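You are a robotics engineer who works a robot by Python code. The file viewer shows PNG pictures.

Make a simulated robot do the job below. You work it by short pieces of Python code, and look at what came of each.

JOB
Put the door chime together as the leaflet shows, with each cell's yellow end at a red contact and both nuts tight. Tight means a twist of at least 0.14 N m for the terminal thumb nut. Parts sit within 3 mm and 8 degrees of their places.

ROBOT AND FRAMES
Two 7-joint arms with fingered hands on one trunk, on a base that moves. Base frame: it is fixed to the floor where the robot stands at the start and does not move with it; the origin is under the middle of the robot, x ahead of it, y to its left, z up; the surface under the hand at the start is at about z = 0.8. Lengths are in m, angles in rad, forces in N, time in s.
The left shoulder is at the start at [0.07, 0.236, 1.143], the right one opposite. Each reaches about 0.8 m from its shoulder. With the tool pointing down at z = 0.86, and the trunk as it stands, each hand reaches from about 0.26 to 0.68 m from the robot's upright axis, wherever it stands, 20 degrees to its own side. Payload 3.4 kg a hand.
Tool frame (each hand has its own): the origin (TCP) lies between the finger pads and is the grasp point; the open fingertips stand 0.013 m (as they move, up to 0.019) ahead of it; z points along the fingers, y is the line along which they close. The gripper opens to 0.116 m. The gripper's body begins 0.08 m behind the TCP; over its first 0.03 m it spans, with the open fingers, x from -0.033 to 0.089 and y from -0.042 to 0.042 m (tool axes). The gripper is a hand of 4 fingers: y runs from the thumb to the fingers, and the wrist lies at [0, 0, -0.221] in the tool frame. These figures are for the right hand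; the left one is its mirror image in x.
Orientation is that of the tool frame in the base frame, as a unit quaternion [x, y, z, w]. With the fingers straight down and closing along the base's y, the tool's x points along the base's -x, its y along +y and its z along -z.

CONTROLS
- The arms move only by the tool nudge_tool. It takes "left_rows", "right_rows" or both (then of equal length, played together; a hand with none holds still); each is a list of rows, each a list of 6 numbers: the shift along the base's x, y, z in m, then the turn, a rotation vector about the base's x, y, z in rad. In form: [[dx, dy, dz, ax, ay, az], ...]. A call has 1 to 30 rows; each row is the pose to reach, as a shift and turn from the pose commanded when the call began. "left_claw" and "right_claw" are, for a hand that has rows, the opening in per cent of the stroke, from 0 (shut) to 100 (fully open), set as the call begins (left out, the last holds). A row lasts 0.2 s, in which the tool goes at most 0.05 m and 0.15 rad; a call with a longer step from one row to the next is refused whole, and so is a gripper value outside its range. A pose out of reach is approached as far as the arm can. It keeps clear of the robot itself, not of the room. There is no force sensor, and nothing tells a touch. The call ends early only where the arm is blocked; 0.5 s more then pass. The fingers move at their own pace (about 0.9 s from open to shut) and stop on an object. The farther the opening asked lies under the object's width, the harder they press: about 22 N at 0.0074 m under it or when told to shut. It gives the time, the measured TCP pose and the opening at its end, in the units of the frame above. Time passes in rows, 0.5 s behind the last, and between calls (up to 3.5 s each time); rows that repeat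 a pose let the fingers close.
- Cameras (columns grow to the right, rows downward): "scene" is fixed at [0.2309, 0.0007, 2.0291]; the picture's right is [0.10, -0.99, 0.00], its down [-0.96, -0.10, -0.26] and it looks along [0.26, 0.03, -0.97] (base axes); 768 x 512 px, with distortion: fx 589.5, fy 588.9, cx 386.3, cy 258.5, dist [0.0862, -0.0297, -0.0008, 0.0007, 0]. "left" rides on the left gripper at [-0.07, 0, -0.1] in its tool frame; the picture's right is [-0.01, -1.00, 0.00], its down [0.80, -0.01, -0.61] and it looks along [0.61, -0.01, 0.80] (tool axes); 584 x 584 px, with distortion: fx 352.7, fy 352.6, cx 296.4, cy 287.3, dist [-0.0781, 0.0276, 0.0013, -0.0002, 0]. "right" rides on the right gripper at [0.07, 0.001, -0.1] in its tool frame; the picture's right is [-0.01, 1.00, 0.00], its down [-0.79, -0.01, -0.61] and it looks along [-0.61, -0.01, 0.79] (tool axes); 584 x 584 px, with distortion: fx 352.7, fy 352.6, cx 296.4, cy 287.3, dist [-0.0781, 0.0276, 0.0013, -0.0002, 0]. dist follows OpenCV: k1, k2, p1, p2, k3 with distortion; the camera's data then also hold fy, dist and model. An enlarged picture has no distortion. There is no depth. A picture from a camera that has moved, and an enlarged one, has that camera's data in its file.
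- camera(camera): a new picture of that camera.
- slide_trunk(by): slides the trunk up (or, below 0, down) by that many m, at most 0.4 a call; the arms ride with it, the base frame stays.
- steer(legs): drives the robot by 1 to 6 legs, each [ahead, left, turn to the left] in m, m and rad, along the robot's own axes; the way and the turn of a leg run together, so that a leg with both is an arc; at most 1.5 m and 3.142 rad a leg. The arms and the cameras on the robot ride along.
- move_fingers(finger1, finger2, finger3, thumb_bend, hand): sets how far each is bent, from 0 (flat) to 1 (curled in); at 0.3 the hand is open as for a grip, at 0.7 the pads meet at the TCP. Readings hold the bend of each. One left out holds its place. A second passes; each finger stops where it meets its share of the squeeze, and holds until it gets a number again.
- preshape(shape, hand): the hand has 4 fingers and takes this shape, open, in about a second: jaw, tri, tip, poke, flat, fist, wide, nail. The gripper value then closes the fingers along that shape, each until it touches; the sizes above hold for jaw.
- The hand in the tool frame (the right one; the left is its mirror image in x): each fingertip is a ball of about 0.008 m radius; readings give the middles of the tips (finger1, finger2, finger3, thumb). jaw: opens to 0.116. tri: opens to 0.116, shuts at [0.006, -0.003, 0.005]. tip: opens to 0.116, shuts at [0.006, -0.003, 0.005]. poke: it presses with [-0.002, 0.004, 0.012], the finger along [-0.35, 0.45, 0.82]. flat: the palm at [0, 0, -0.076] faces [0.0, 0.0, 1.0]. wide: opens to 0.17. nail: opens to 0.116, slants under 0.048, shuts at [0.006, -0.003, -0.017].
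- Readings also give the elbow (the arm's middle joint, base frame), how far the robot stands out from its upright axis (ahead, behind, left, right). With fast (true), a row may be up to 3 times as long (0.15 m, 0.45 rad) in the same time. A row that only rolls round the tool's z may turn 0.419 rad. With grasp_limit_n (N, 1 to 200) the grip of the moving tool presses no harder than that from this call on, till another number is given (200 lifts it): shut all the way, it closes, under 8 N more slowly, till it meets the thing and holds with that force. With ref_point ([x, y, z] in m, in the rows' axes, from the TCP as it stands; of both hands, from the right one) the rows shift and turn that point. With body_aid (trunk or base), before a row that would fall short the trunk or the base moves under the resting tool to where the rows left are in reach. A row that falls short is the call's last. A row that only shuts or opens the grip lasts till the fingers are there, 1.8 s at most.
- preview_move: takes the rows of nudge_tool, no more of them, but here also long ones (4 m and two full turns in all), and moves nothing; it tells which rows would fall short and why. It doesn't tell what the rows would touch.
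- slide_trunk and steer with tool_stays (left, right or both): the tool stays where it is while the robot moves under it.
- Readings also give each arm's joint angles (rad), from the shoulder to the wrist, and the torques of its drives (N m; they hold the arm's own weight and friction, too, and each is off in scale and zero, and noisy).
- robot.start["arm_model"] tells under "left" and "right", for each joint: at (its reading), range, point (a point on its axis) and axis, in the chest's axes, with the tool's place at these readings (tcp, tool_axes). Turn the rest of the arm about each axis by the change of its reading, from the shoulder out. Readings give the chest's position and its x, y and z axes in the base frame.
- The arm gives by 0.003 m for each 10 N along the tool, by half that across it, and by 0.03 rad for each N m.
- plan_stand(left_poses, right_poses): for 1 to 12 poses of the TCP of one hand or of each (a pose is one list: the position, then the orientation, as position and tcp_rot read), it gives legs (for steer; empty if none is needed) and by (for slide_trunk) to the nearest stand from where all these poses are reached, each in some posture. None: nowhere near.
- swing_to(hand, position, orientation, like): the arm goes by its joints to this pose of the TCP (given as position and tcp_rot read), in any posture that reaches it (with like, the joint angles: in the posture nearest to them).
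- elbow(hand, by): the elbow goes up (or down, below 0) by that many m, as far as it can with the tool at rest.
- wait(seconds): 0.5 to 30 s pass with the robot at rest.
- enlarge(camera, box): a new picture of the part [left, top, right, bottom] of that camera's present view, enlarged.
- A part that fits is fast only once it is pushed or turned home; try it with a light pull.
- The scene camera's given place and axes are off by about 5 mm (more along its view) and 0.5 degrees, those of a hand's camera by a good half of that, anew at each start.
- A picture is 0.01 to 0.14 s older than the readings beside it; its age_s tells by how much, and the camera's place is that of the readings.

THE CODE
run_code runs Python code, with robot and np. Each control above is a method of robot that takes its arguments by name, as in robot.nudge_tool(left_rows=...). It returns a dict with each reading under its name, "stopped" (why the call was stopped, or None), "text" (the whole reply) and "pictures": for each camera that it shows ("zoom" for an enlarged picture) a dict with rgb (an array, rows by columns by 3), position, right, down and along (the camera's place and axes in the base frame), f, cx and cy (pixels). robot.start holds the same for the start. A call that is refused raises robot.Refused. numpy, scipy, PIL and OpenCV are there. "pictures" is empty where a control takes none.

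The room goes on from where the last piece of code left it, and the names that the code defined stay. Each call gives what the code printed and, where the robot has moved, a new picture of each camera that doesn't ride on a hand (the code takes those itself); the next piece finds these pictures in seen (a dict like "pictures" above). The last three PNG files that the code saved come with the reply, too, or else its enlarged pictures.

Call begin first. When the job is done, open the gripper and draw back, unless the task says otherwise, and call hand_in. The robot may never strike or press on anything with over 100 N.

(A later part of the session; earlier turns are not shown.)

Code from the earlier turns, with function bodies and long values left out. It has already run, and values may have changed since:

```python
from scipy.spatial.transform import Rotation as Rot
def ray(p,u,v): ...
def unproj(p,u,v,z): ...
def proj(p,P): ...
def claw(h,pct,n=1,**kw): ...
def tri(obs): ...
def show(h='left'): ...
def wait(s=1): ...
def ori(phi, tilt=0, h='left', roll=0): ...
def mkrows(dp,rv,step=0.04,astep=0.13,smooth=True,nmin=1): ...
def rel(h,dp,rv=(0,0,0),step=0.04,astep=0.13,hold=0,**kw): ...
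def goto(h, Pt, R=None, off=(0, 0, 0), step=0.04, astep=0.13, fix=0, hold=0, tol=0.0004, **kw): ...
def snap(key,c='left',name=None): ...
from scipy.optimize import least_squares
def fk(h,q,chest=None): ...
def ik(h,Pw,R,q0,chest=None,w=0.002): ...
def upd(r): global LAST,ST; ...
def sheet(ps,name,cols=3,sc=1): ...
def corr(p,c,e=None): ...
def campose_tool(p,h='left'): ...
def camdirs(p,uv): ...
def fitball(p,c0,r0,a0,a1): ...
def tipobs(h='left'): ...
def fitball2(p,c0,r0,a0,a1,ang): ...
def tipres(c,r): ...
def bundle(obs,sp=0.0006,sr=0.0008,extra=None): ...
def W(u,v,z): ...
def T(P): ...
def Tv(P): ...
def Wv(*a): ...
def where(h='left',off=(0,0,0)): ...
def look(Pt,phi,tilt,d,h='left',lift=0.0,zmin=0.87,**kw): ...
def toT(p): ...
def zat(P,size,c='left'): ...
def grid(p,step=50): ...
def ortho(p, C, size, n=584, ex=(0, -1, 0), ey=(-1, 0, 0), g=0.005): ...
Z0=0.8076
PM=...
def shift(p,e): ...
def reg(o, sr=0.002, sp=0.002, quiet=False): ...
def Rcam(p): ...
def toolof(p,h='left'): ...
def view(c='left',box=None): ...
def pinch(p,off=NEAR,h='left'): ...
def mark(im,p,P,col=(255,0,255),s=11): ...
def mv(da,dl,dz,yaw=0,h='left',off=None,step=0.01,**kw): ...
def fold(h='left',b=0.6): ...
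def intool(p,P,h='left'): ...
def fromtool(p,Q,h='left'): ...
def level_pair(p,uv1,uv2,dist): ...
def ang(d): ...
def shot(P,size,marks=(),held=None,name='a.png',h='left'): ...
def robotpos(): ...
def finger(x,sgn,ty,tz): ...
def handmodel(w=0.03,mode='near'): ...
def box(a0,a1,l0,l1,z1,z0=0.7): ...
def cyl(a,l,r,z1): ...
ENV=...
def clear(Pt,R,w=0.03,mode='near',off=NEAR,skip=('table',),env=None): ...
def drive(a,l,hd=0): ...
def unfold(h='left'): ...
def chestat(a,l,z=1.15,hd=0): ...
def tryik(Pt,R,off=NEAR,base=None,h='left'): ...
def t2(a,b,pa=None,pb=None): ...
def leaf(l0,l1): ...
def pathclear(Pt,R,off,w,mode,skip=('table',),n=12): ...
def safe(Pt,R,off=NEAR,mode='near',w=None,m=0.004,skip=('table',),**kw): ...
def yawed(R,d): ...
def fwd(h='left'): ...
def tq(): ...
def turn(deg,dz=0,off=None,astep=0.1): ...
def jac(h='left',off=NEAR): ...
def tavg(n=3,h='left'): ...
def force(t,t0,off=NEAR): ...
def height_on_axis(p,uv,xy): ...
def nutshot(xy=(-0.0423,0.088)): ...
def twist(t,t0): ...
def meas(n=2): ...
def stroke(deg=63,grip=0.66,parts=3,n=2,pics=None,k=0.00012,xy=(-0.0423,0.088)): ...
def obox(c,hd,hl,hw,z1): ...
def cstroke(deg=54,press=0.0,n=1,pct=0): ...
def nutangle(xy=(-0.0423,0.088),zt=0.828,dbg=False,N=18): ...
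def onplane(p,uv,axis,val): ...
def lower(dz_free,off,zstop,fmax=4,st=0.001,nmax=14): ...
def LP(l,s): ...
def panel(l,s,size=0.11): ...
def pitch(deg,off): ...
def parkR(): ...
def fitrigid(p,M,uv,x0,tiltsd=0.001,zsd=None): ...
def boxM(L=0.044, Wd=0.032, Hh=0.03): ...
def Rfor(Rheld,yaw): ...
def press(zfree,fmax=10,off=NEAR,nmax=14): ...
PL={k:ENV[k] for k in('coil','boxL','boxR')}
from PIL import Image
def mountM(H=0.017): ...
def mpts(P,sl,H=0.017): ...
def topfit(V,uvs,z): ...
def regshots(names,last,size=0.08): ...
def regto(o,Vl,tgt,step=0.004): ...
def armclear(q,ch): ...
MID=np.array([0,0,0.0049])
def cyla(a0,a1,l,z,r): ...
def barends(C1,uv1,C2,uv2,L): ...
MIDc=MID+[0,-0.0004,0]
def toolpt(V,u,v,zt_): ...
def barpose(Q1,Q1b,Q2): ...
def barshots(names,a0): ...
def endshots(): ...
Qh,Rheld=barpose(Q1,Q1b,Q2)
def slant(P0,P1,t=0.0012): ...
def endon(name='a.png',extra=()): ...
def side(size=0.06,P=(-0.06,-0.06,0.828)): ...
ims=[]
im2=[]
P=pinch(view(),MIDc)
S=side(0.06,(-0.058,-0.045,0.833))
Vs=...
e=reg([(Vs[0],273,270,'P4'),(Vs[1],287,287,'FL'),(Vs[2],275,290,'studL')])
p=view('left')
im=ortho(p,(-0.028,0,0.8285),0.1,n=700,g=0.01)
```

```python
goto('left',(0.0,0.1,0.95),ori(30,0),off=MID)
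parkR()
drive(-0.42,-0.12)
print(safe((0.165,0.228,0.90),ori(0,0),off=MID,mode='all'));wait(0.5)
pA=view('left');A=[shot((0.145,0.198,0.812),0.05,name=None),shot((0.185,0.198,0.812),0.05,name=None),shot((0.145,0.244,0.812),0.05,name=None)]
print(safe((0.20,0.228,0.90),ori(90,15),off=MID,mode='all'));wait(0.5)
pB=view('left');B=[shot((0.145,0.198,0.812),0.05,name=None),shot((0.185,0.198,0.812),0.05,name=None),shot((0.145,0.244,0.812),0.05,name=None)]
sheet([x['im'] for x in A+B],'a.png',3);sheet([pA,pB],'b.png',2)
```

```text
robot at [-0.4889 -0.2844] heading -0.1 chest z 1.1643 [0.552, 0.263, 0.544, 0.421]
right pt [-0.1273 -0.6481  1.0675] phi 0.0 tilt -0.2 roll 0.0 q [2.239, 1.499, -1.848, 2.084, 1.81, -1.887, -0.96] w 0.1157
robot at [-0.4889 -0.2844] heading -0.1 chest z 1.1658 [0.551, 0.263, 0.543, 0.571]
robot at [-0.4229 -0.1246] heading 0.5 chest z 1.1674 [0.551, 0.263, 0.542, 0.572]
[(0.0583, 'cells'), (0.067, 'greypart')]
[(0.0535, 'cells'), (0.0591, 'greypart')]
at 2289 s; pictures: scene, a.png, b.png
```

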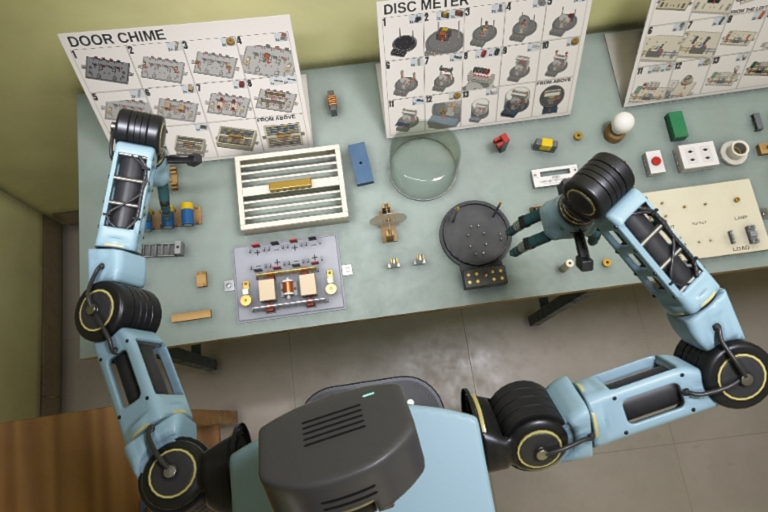

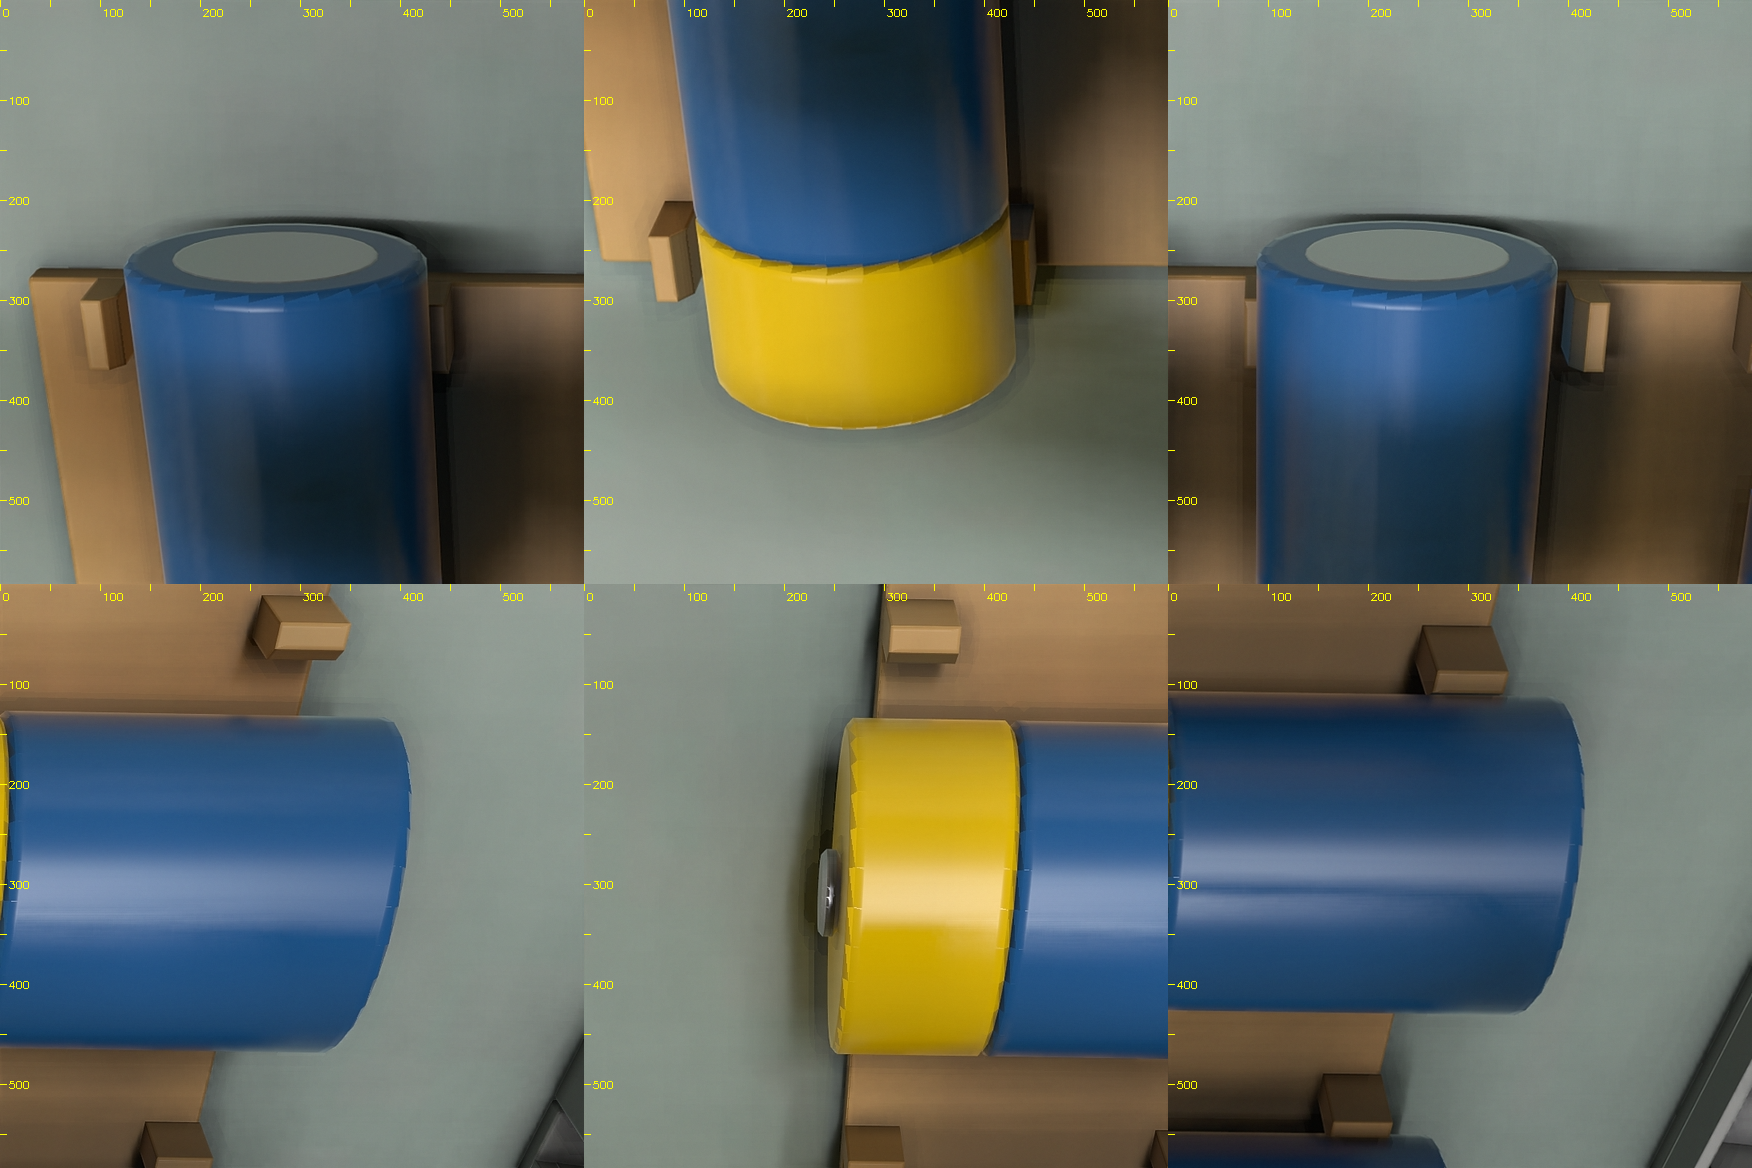

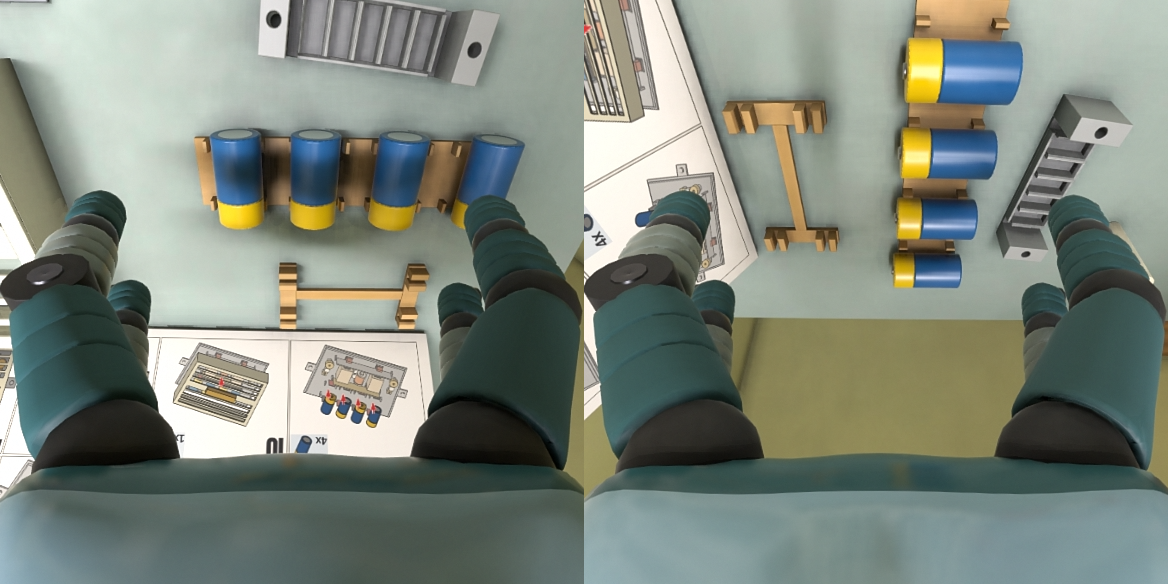

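```python
for nm,o in (('post f top front',[(A[0],81,301),(B[0],350,39)]),('post f top rear',[(A[0],90,368),(B[0],279,39)]),('post f base',[(A[0],103,281),(B[0],332,12)]),('post r top front',[(A[1],66,236),(B[1],376,44)]),('post r top rear',[(A[1],74,301),(B[1],307,43)])):
    print(nm,tri(o))
def cylfit(obs,x0,r=0.013,fixr=True):
    # obs: (view,u,v) on the outline; x0: (l,z,yaw) at a=a0
    def f(x):
        P=np.array([x0[3],x[0],x[1]]);ax=np.array([np.cos(x[2]),np.sin(x[2]),0]);out=[]
        for V,u,v in obs:
            o,w=ray(V,u,v);n=np.cross(w,ax);out.append(abs((o-P)@n)/np.linalg.norm(n)-x[3])
        return np.r_[np.array(out)/1e-4,(x[3]-r)/(1e-6 if fixr else 0.01)]
    s=least_squares(f,[x0[0],x0[1],x0[2],r],x_scale=[.001,.001,.02,.001]);print('cyl',s.x[:2],'yaw %.1f r %.4f'%(np.degrees(s.x[2]),s.x[3]),'res',(s.fun[:-1]*0.1).round(2));return s.x
o=[(A[0],128,285),(A[0],165,580),(A[0],428,285),(A[0],441,580),(A[1],86,10),(A[1],108,200),(A[1],415,10),(A[1],424,200),(B[0],20,128),(B[0],370,134),(B[0],20,462),(B[0],310,467),(B[1],450,138),(B[1],450,472)]
x=cylfit(o,(0.198,0.816,0,0.165),fixr=False)
print('flat end',unproj(A[0],275,257,x[1]),'nub',unproj(B[1],242,308,x[1]))
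```

```text
post f top front (array([0.1454, 0.1785, 0.8119]), [0.0001, 0.0001])
post f top rear (array([0.1514, 0.1785, 0.8119]), [0.0, 0.0])
post f base (array([0.1454, 0.1787, 0.8042]), [0.0004, 0.0004])
post r top front (array([0.1796, 0.1786, 0.812 ]), [0.0001, 0.0001])
post r top rear (array([0.1855, 0.1786, 0.8123]), [0.0001, 0.0001])
cyl [0.1973 0.8166] yaw -0.1 r 0.0130 res [-0.05  0.03  0.03  0.01 -0.04  0.16  0.01  0.05 -0.06  0.02 -0.05 -0.08 -0.06  0.04]
flat end [0.1405 0.1972 0.8166] nub [0.1898 0.1973 0.8166]
at 2289 s; pictures: none, as the robot has not moved
```

```python
CL=[0.1973,0.2433,0.2893,0.3353];CA=0.1653
goto('left',(CA,CL[0],0.90),ori(0,0),off=MID,left_claw=29)
goto('left',(CA,CL[0],0.845),ori(0,0),off=MIDc,step=0.01,fix=1);wait(0.5);show();where('left',MIDc)
V=shot((CA-0.005,CL[0],0.825),0.075,held=MIDc)
```

```text
jaw 0.0343 [0.59, 0.59, 0.59, 0.58] [[-0.0191, 0.0244, 0.0036], [0.019, 0.0242, 0.0044], [0.0189, -0.0241, 0.0042], [-0.019, -0.0247, 0.0037]]
left pt [0.1656 0.1971 0.8436] phi -0.1 tilt 0.0 roll 0.0 q [1.216, 0.661, -1.222, 1.016, 1.271, -1.527, -1.267] w 0.0343
held [0.1658 0.1978 0.8437]
at 2295 s; pictures: scene, a.png
```

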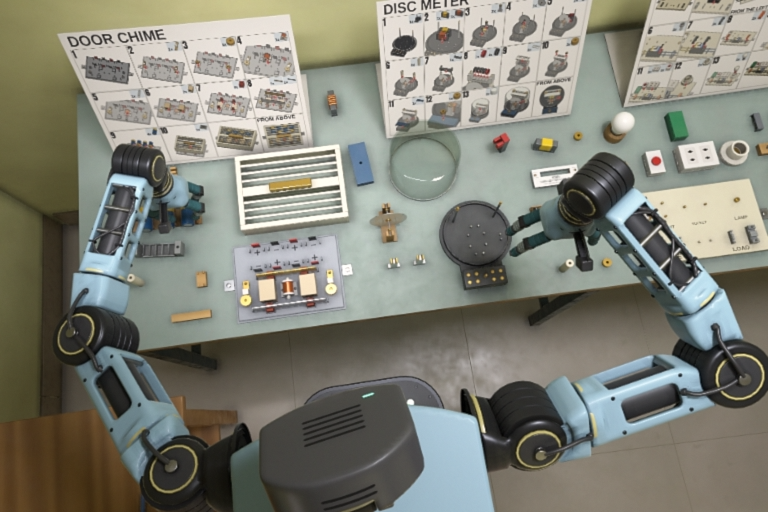

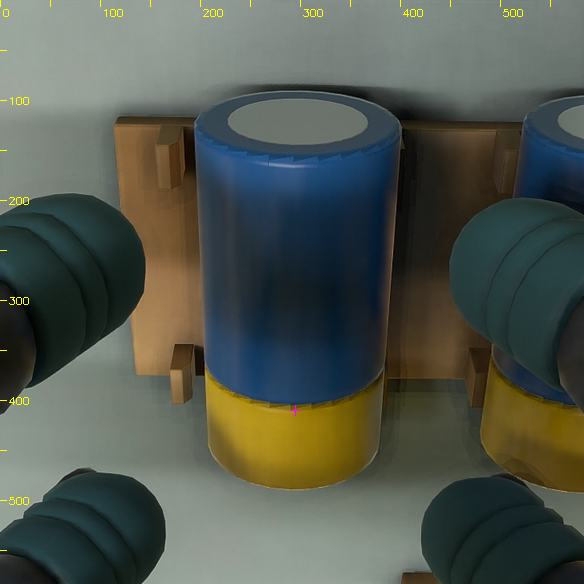

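```python
def cellfit(V,outl,endc,P0,yaw0,far=None,psd=1e-4,LF=0.048):
    def geo(x): return x[:3],np.array([np.cos(x[3])*np.cos(x[4]),np.sin(x[3])*np.cos(x[4]),np.sin(x[4])])
    def f(x):
        P,ax=geo(x);out=[]
        for u,v in outl:
            o,w=ray(V,u,v);n=np.cross(w,ax);out.append((abs((o-P)@n)/np.linalg.norm(n)-0.013)/1e-4)
        out+=list(proj(V,P)[0]-endc)
        if far is not None:
            up=np.array([0,0,1.])-ax*ax[2];up/=np.linalg.norm(up);out.append(proj(V,P+LF*ax+0.0127*up)[0][1]-far)
        return np.r_[out,x[4]/psd]
    s=least_squares(f,np.r_[P0,np.radians(yaw0),0],x_scale=[.001]*3+[.02]*2);P,ax=geo(s.x)
    print('flat end',P,'mid',P+0.025*ax,'yaw %.1f pitch %.1f'%tuple(np.degrees(s.x[3:])),'res',s.fun.round(1));return P,ax
P,ax=cellfit(V,[(195,135),(204,360),(402,140),(385,360)],(298,121),(0.1405,0.197,0.816),0)
print(unproj(V,293,490,P[2]+0.0127)-P)
d=P+0.025*ax+[0,-0.0005,0.0035]-pinch(V,MIDc);print(d)
mv(d[0],d[1],0,off=MID,step=0.004);mv(0,0,d[2]+0.002,off=MID,step=0.004);wait(0.5)
V=shot((CA-0.005,CL[0],0.82),0.075,held=MIDc)
```

```text
flat end [0.1395 0.1979 0.818 ] mid [0.1645 0.1978 0.818 ] yaw -0.2 pitch -0.0 res [-0.2 -0.   0.3 -0.1  0.6  0.  -0. ]
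[ 0.0482 -0.0001  0.0127]
[-0.0013 -0.0005 -0.0222]
held [0.1648 0.1978 0.8228]
at 2298 s; pictures: scene, a.png
```

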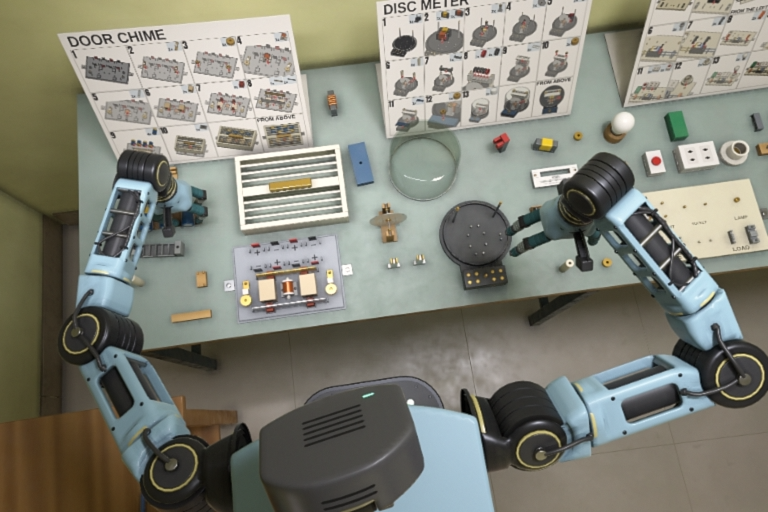

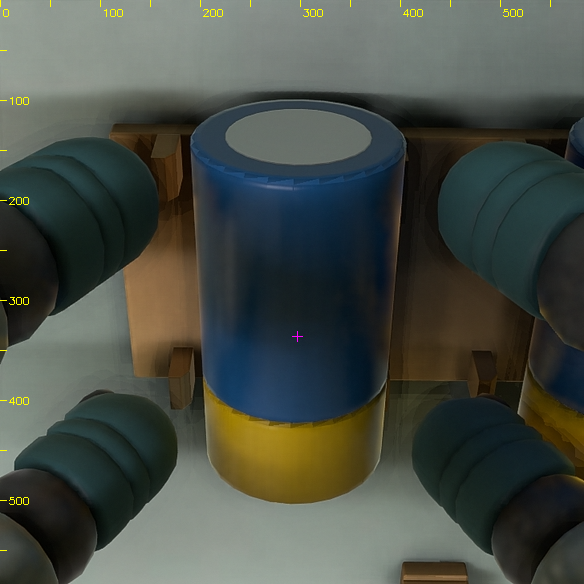

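```python
P,ax=cellfit(V,[(191,155),(203,380),(406,160),(388,380)],(297,136),(0.1405,0.197,0.816),0,far=503,LF=0.0482)
d=P+0.025*ax+[0,0,0.0028]-pinch(V,MIDc);print(d)
F=lower(-0.0002,MID,pinch(V,MIDc)[2]+d[2]+0.0004,fmax=2,nmax=3)
V0=shot((CA-0.005,CL[0],0.82),0.075,name=None)
claw('left',15,5,grasp_limit_n=14);wait(0.5);show()
V1=shot((CA-0.005,CL[0],0.82),0.075,name=None)
mv(0,0,0.012,off=MID,step=0.003);wait(0.5)
V=shot(fromtool(view(),MID+[-0.005,0,0]),0.075,name=None);show()
sheet([V0['im'],V1['im'],V['im']],'a.png',3)
```

```text
flat end [0.1396 0.1977 0.8177] mid [0.1646 0.1978 0.8177] yaw 0.2 pitch -0.0 res [-0.3  0.8  0.9  0.7  1.4 -0.5  0.8 -0. ]
[-0.0003 -0.     -0.0024]
0.8218 F [-0.1 -0.   0.2] | 0.8218 F [ 0. -0. -0.] | 0.8206 F [ 0.  -0.1 -0. ] | 
jaw 0.0234 [0.63, 0.64, 0.64, 0.62] [[-0.0196, 0.0188, 0.004], [0.0191, 0.0162, 0.0041], [0.0184, -0.0189, 0.0043], [-0.0186, -0.0166, 0.0028]]
jaw 0.0234 [0.63, 0.64, 0.64, 0.62] [[-0.0196, 0.0188, 0.004], [0.0191, 0.0162, 0.0041], [0.0184, -0.0189, 0.0043], [-0.0186, -0.0166, 0.0028]]
at 2308 s; pictures: scene, a.png
```

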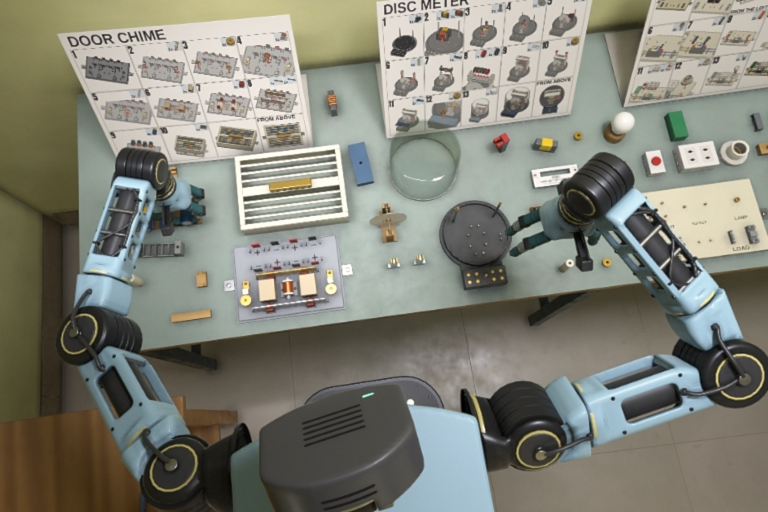

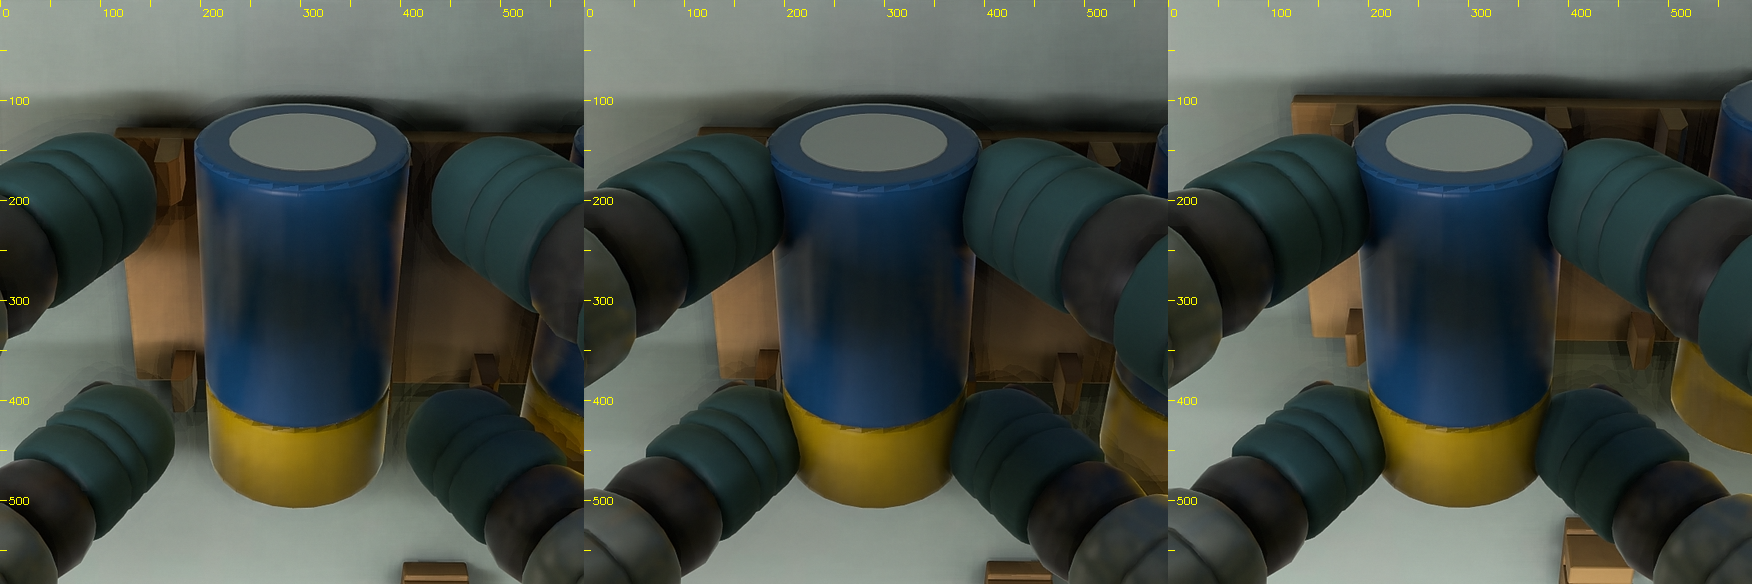

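```python
def inhand(V,outl,endc,far):
    global Qh,Rheld,Qe
    P0=fromtool(V,MID+[-0.025,0,0.003]);yw=np.degrees(np.arctan2(*toolof(V)[1].apply([1,0,0])[1::-1]))
    P,ax=cellfit(V,outl,endc,P0,yw,far=far,psd=0.01,LF=0.0482)
    Qe=intool(V,P);Qh=intool(V,P+0.025*ax);y=np.cross([0,0,1],ax);y/=np.linalg.norm(y)
    Rheld=toolof(V)[1].inv()*Rot.from_matrix(np.array([ax,y,np.cross(ax,y)]).T);print('Qh',Qh,np.degrees((Rot.from_euler('x',np.pi)*Rheld).as_rotvec()))
inhand(V,[(196,300),(392,300),(201,380),(385,380)],(291,142),507)
BA=0.04835
mv(0,0,0.06,off=MID,step=0.01)
Rm0=Rfor(Rheld,0)
goto('left',(BA,0.06,0.89),Rm0,off=Qh,step=0.02);goto('left',(BA,0.06,0.852),Rm0,off=Qh,step=0.01,fix=1);wait(0.5);where('left',Qh)
p=view('left');Image.fromarray(p['rgb']).save('b.png')
def cellshots(names):
    Vs=[shot(PM[n],0.035,marks=[n],name=None) for n in names]
    Vs.append(shot(fromtool(view(),Qh+[-0.005,0,0.005]),0.08,held=np.array([Qe,Qh]),name=None))
    sheet([v['im'] for v in Vs],'a.png',3);return Vs
Vs=cellshots(('pinL','P3','P4','cl','P2'))
```

```text
flat end [0.1407 0.1961 0.8289] mid [0.1657 0.1965 0.8288] yaw 1.1 pitch -0.2 res [-0.8  1.6  0.8 -0.8  1.1 -0.2  0.3 -0.4]
Qh [-0.0001 -0.0003  0.007 ] [0.0215 0.1809 1.0208]
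left pt [0.0499 0.0606 0.8512] phi -0.9 tilt 0.6 roll 0.1 q [1.091, 0.775, -1.234, 1.772, 1.229, -1.618, -0.665] w 0.0233
held [[0.0243 0.0613 0.8507]
 [0.0493 0.0614 0.8509]]
at 2315 s; pictures: scene, b.png, a.png
```

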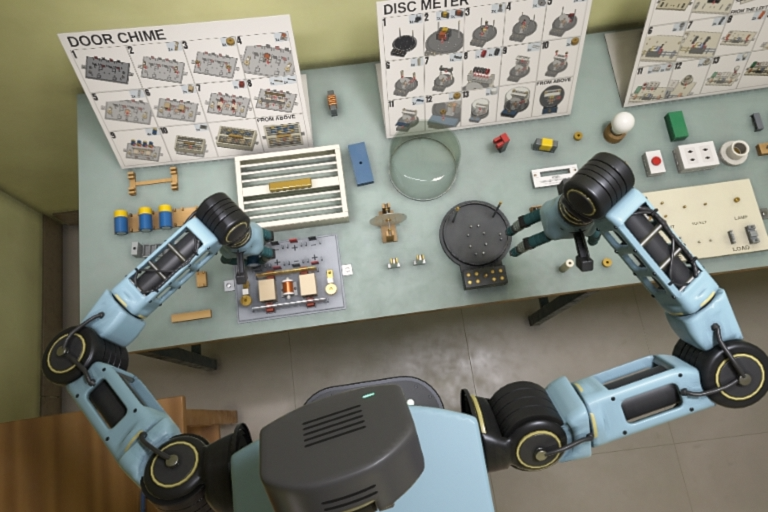

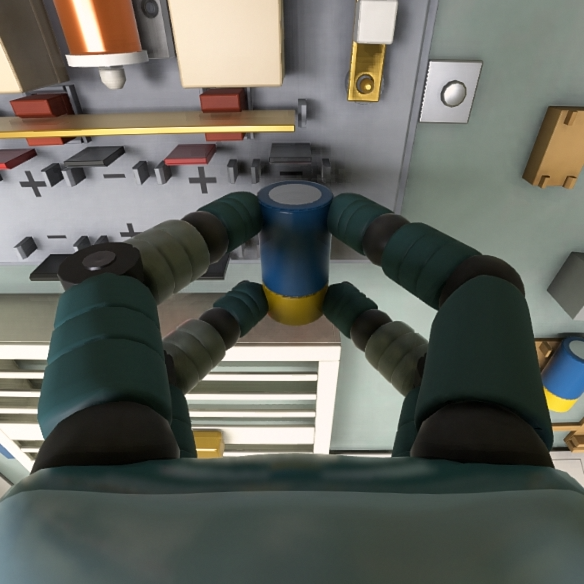

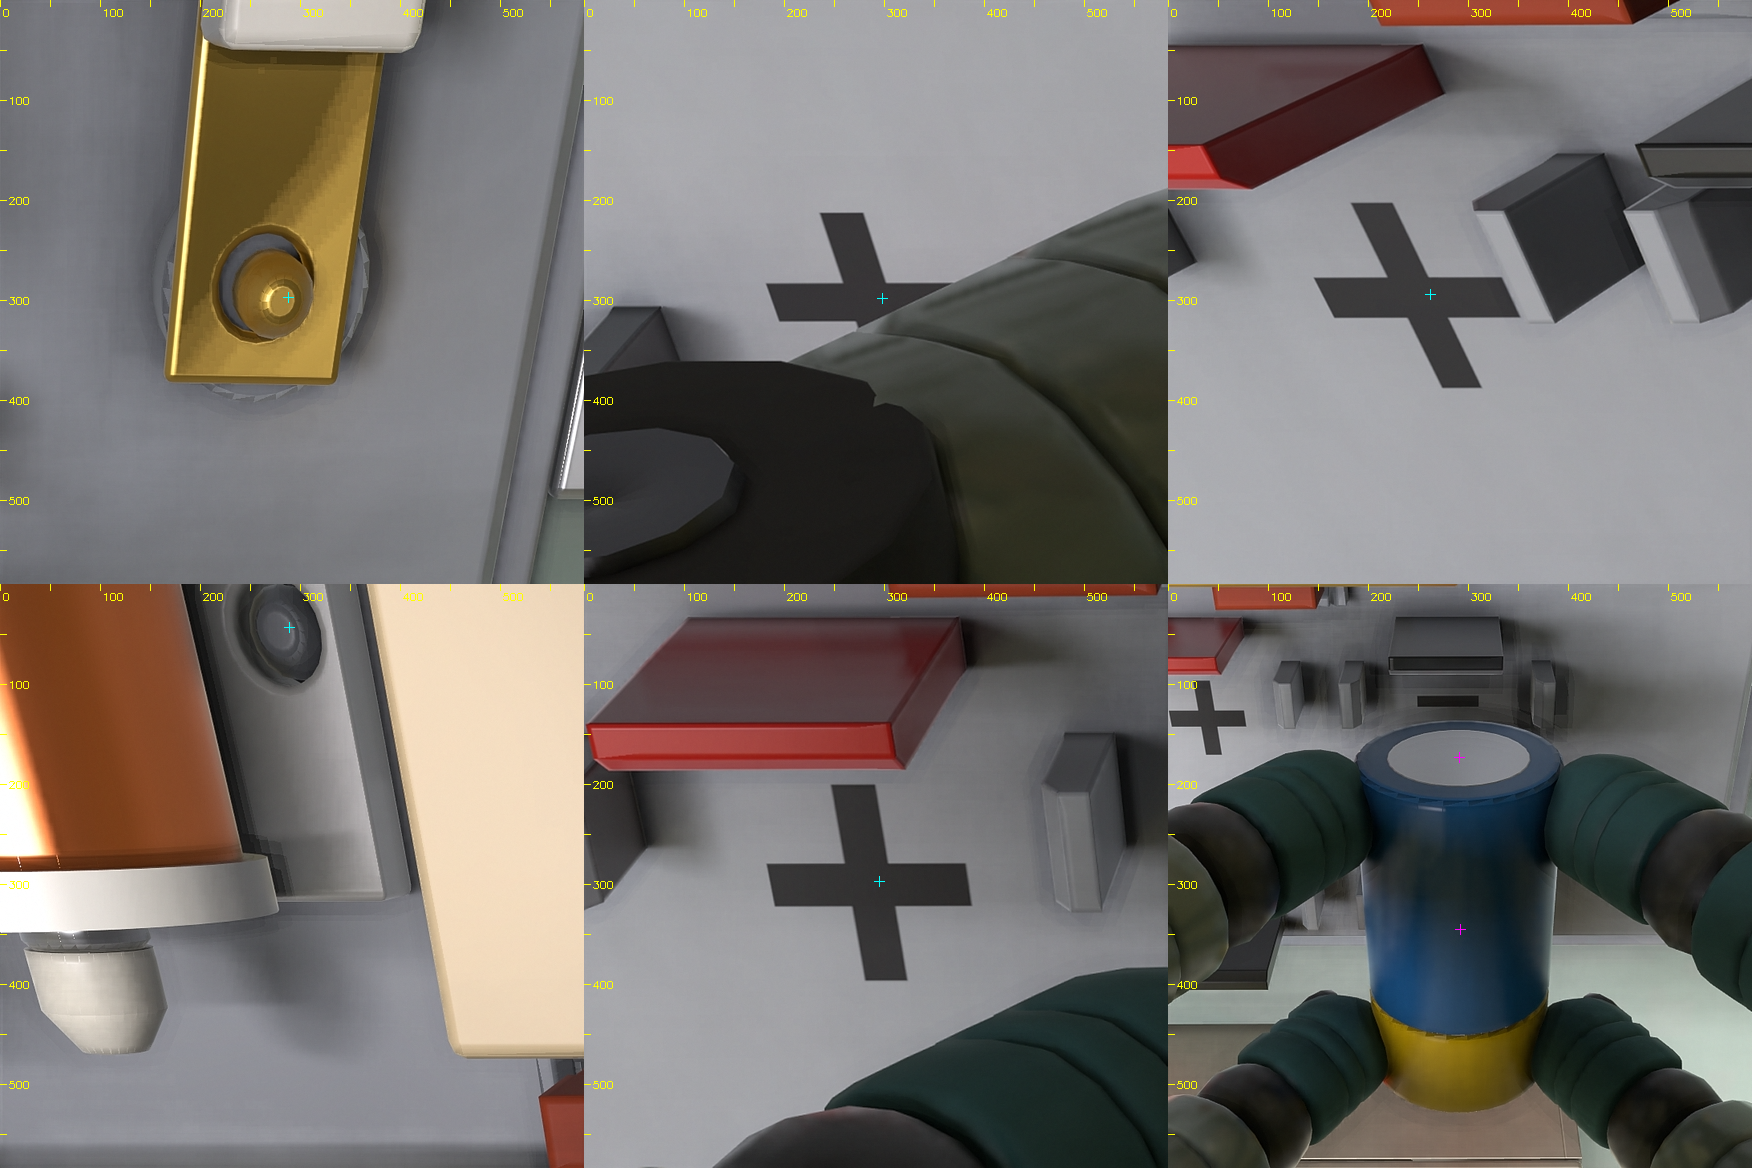

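```python
o=[(Vs[0],280,298,'pinL'),(Vs[1],286,302,'P3'),(Vs[2],249,298,'P4'),(Vs[3],280,49,'cl'),(Vs[4],285,301,'P2')]
e=reg(o);Vc=shift(Vs[4],e);print('contact foot front',unproj(Vc,377,34,Z0),'foot rear',unproj(Vc,383,83,Z0))
d=regto(o,Vs[5],(BA+0.0003,0.06,0.842))
mv(d[0],d[1],0,off=Qh,step=0.004);mv(0,0,d[2],off=Qh,step=0.004);wait(0.5)
Vs=cellshots(('pinL','P4','cl','P2'))
```

```text
reg [-0.0001  0.0005 -0.0002  0.0013  0.0006 -0.    ] res mm [-0.1   0.17  0.06  0.04  0.13  0.06 -0.03 -0.25 -0.01  0.04]
contact foot front [0.0192 0.0281 0.8076] foot rear [0.022  0.0281 0.8076]
reg [-0.0001  0.0005 -0.0002  0.0013  0.0006 -0.    ] res mm [-0.1   0.17  0.06  0.04  0.13  0.06 -0.03 -0.25 -0.01  0.04]
held at [0.0492 0.0619 0.8507] [ 0.074  -0.3669  0.0876]
d [-0.0005 -0.0019 -0.0087]
held [[0.0239 0.0585 0.8425]
 [0.0489 0.0586 0.8427]]
at 2318 s; pictures: scene, a.png
```

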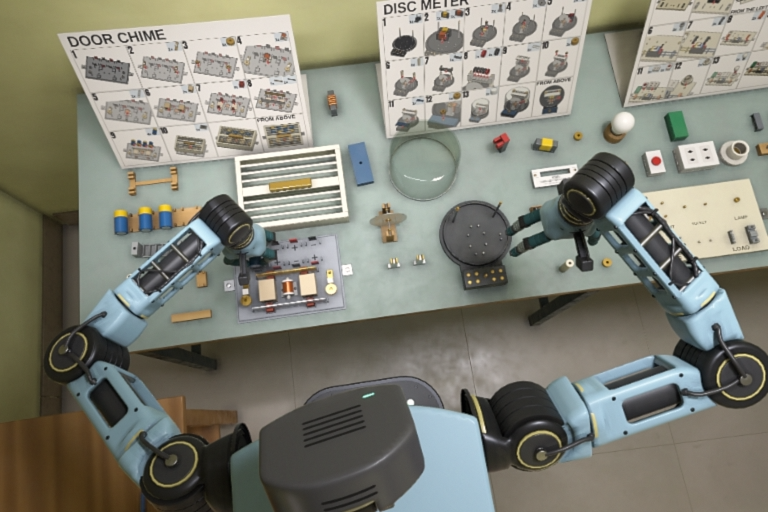

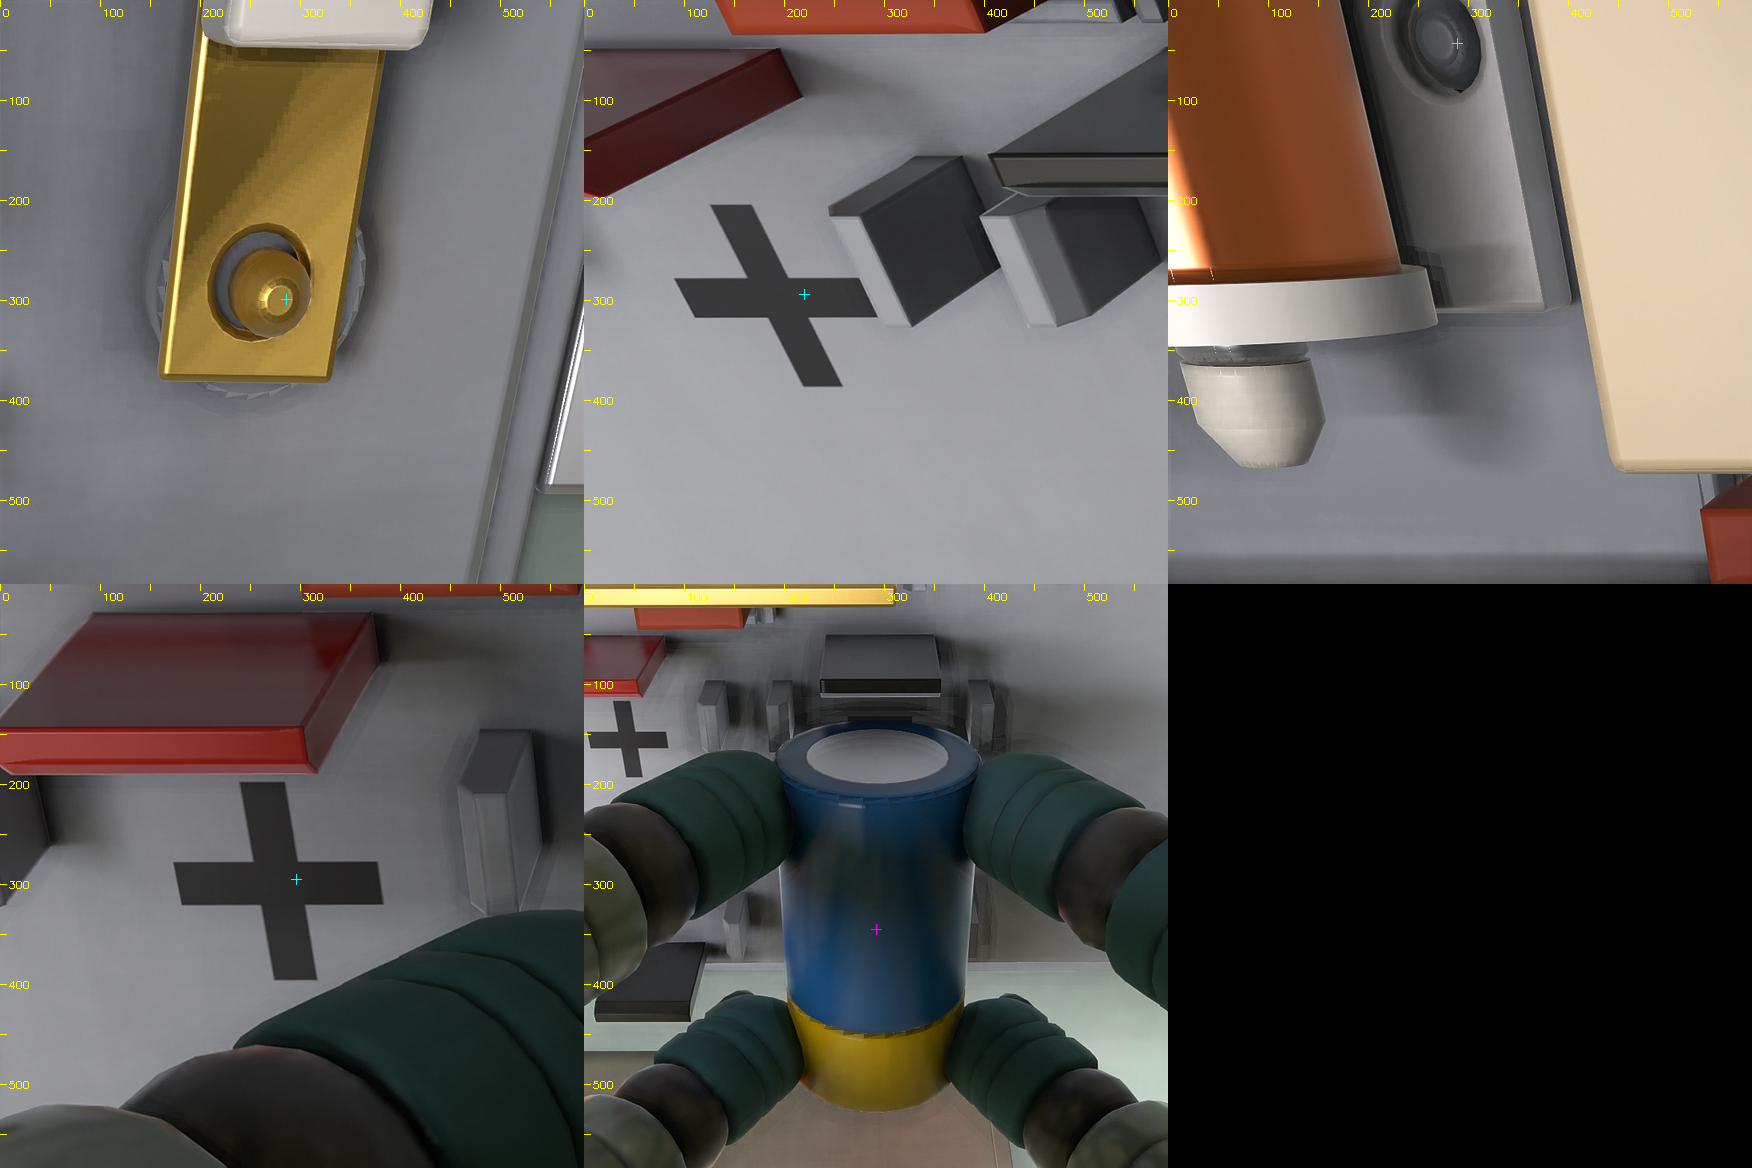

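```python
d=regto([(Vs[0],278,299,'pinL'),(Vs[1],192,298,'P4'),(Vs[2],271,40,'cl'),(Vs[3],279,300,'P2')],Vs[4],(BA+0.0001,0.06,0.840))
mv(d[0],d[1],0,off=Qh,step=0.004)
F=lower(d[2],Qh,0.8245,fmax=3,st=0.002,nmax=8);show()
Vs=cellshots(('pinL','P4','cl','P2'))
```

```text
reg [ 0.0002  0.0008 -0.0012  0.0014  0.0005  0.0007] res mm [ 0.    0.08  0.14  0.05 -0.04 -0.11 -0.08  0.  ]
held at [0.0491 0.0593 0.8415] [ 0.0482 -0.4141  0.1183]
d [-0.0006  0.0007 -0.0015]
0.8381 F [-0.1 -0.   0.1] | 0.8366 F [-0.2 -0.1  0.4] | 0.8341 F [-0.1 -0.   0.6] | 0.8320 F [-0.1  0.   0.2] | 0.8303 F [ 0.  -0.   0.4] | 0.8295 F [-1.   0.1  0.3] | 0.8274 F [-0.2  0.1  0.3] | 0.8250 F [-0.3  0.1  0.4] | 
jaw 0.0228 [0.64, 0.64, 0.64, 0.63] [[-0.0191, 0.0165, 0.004], [0.0191, 0.0162, 0.0041], [0.0184, -0.0189, 0.0043], [-0.0195, -0.0183, 0.0036]]
held [[0.0238 0.0611 0.8248]
 [0.0488 0.0612 0.825 ]]
at 2333 s; pictures: scene, a.png
```

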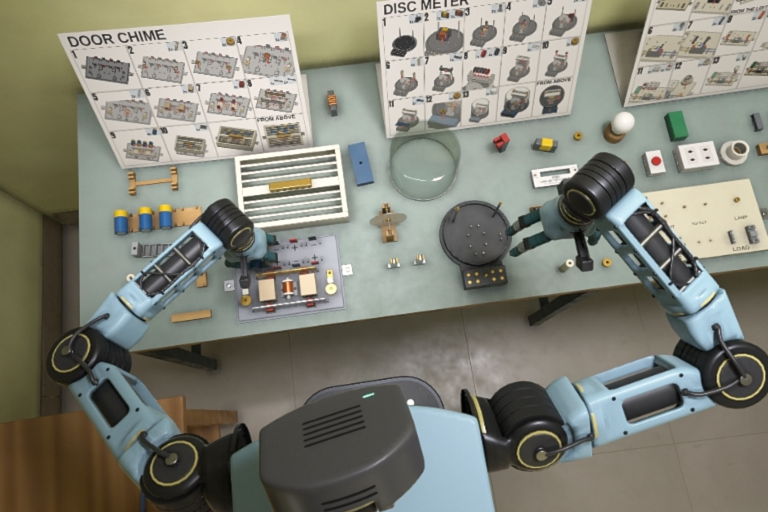

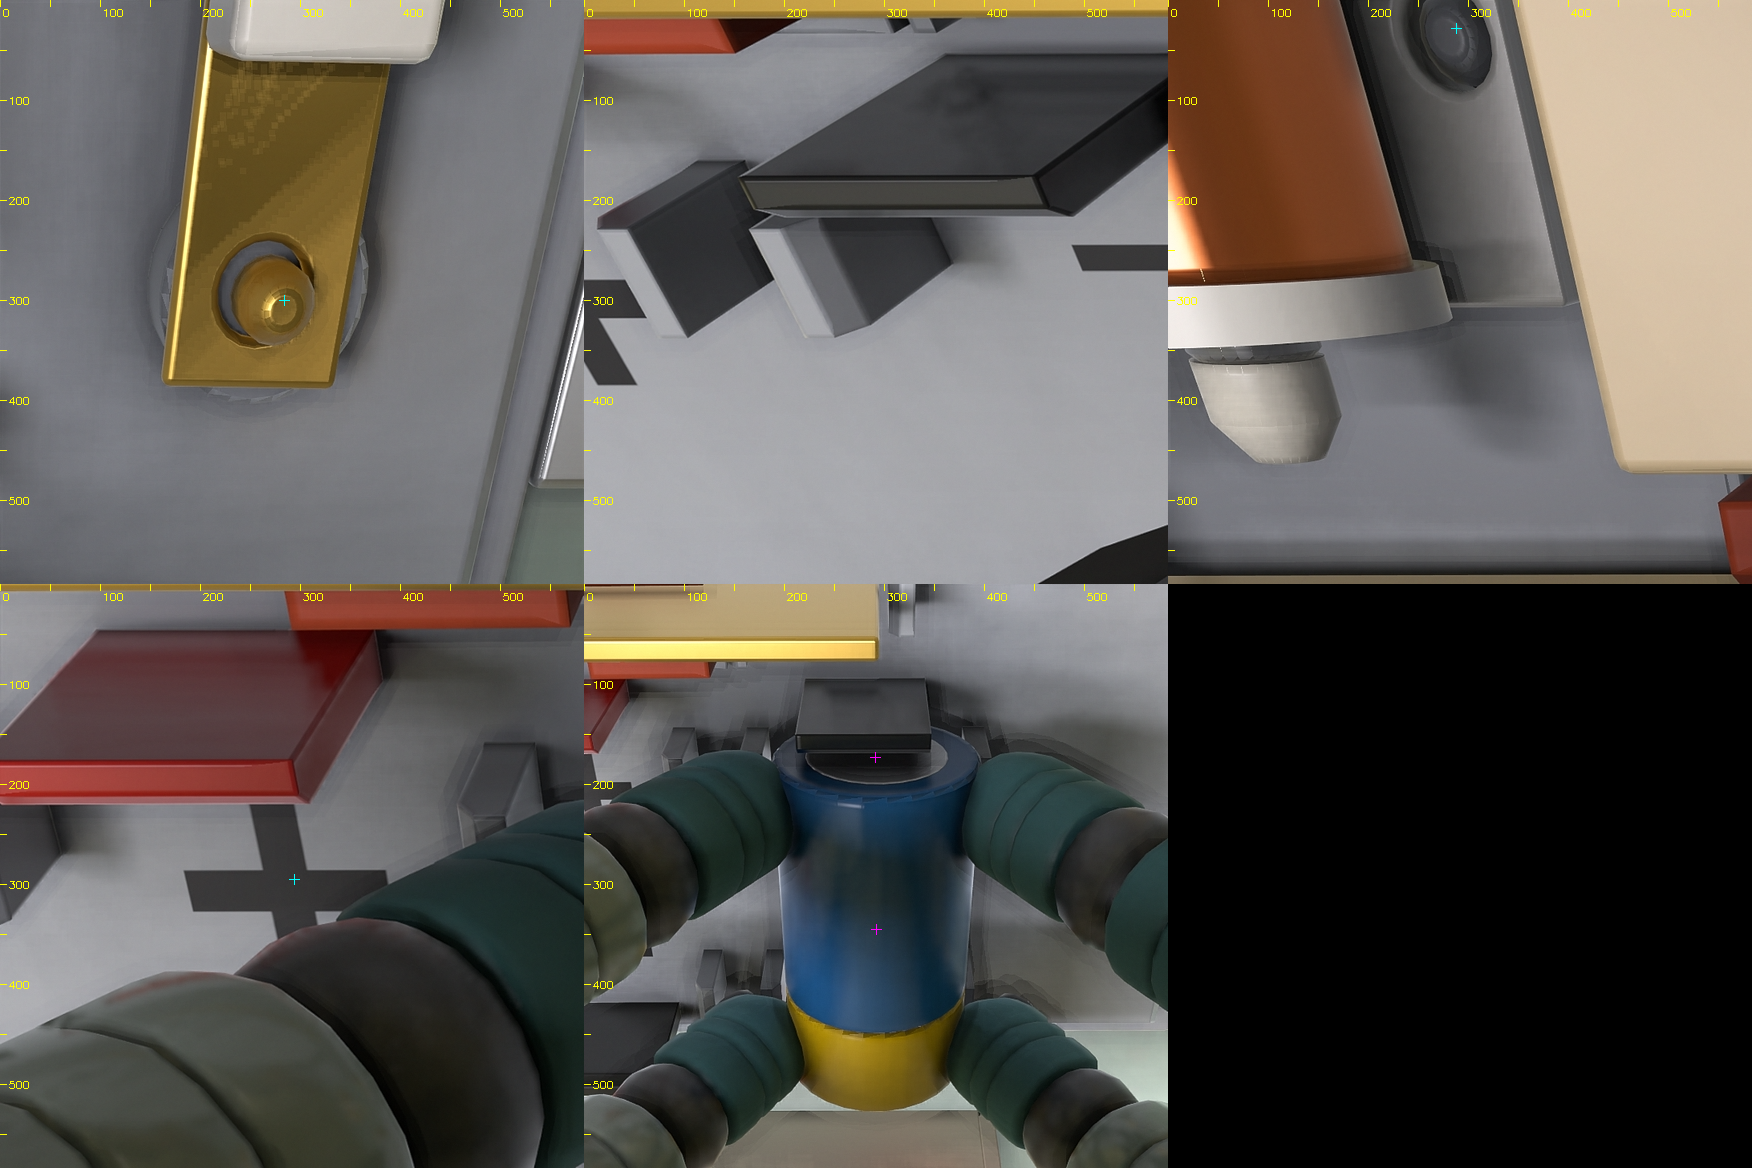

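```python
d=regto([(Vs[0],283,308,'pinL'),(Vs[2],281,37,'cl'),(Vs[3],288,307,'P2')],Vs[4],(BA,0.06,0.8235))
mv(0,d[1]*0.8,max(d[2],-0.001),off=Qh);wait(0.5)
claw('left',28,4,grasp_limit_n=200);wait(0.5);show()
V1=shot((BA-0.005,0.06,0.825),0.08,name=None)
mv(0,0,0.02,off=Qh,step=0.003);wait(0.5)
V2=shot((BA-0.005,0.06,0.825),0.08,name=None)
sheet([V1['im'],V2['im']],'a.png',2)
```

```text
reg [-0.0004  0.0002 -0.0008  0.0003  0.0002 -0.0012] res mm [-0.07  0.07  0.   -0.09  0.09  0.03]
held at [0.0484 0.0614 0.8242] [ 0.074  -0.4645  0.0589]
d [-0.0001 -0.0014 -0.0007]
jaw 0.0324 [0.6, 0.6, 0.6, 0.59] [[-0.0185, 0.0218, 0.0034], [0.0202, 0.0226, 0.0041], [0.0189, -0.0233, 0.0046], [-0.0197, -0.024, 0.0044]]
at 2339 s; pictures: scene, a.png
```

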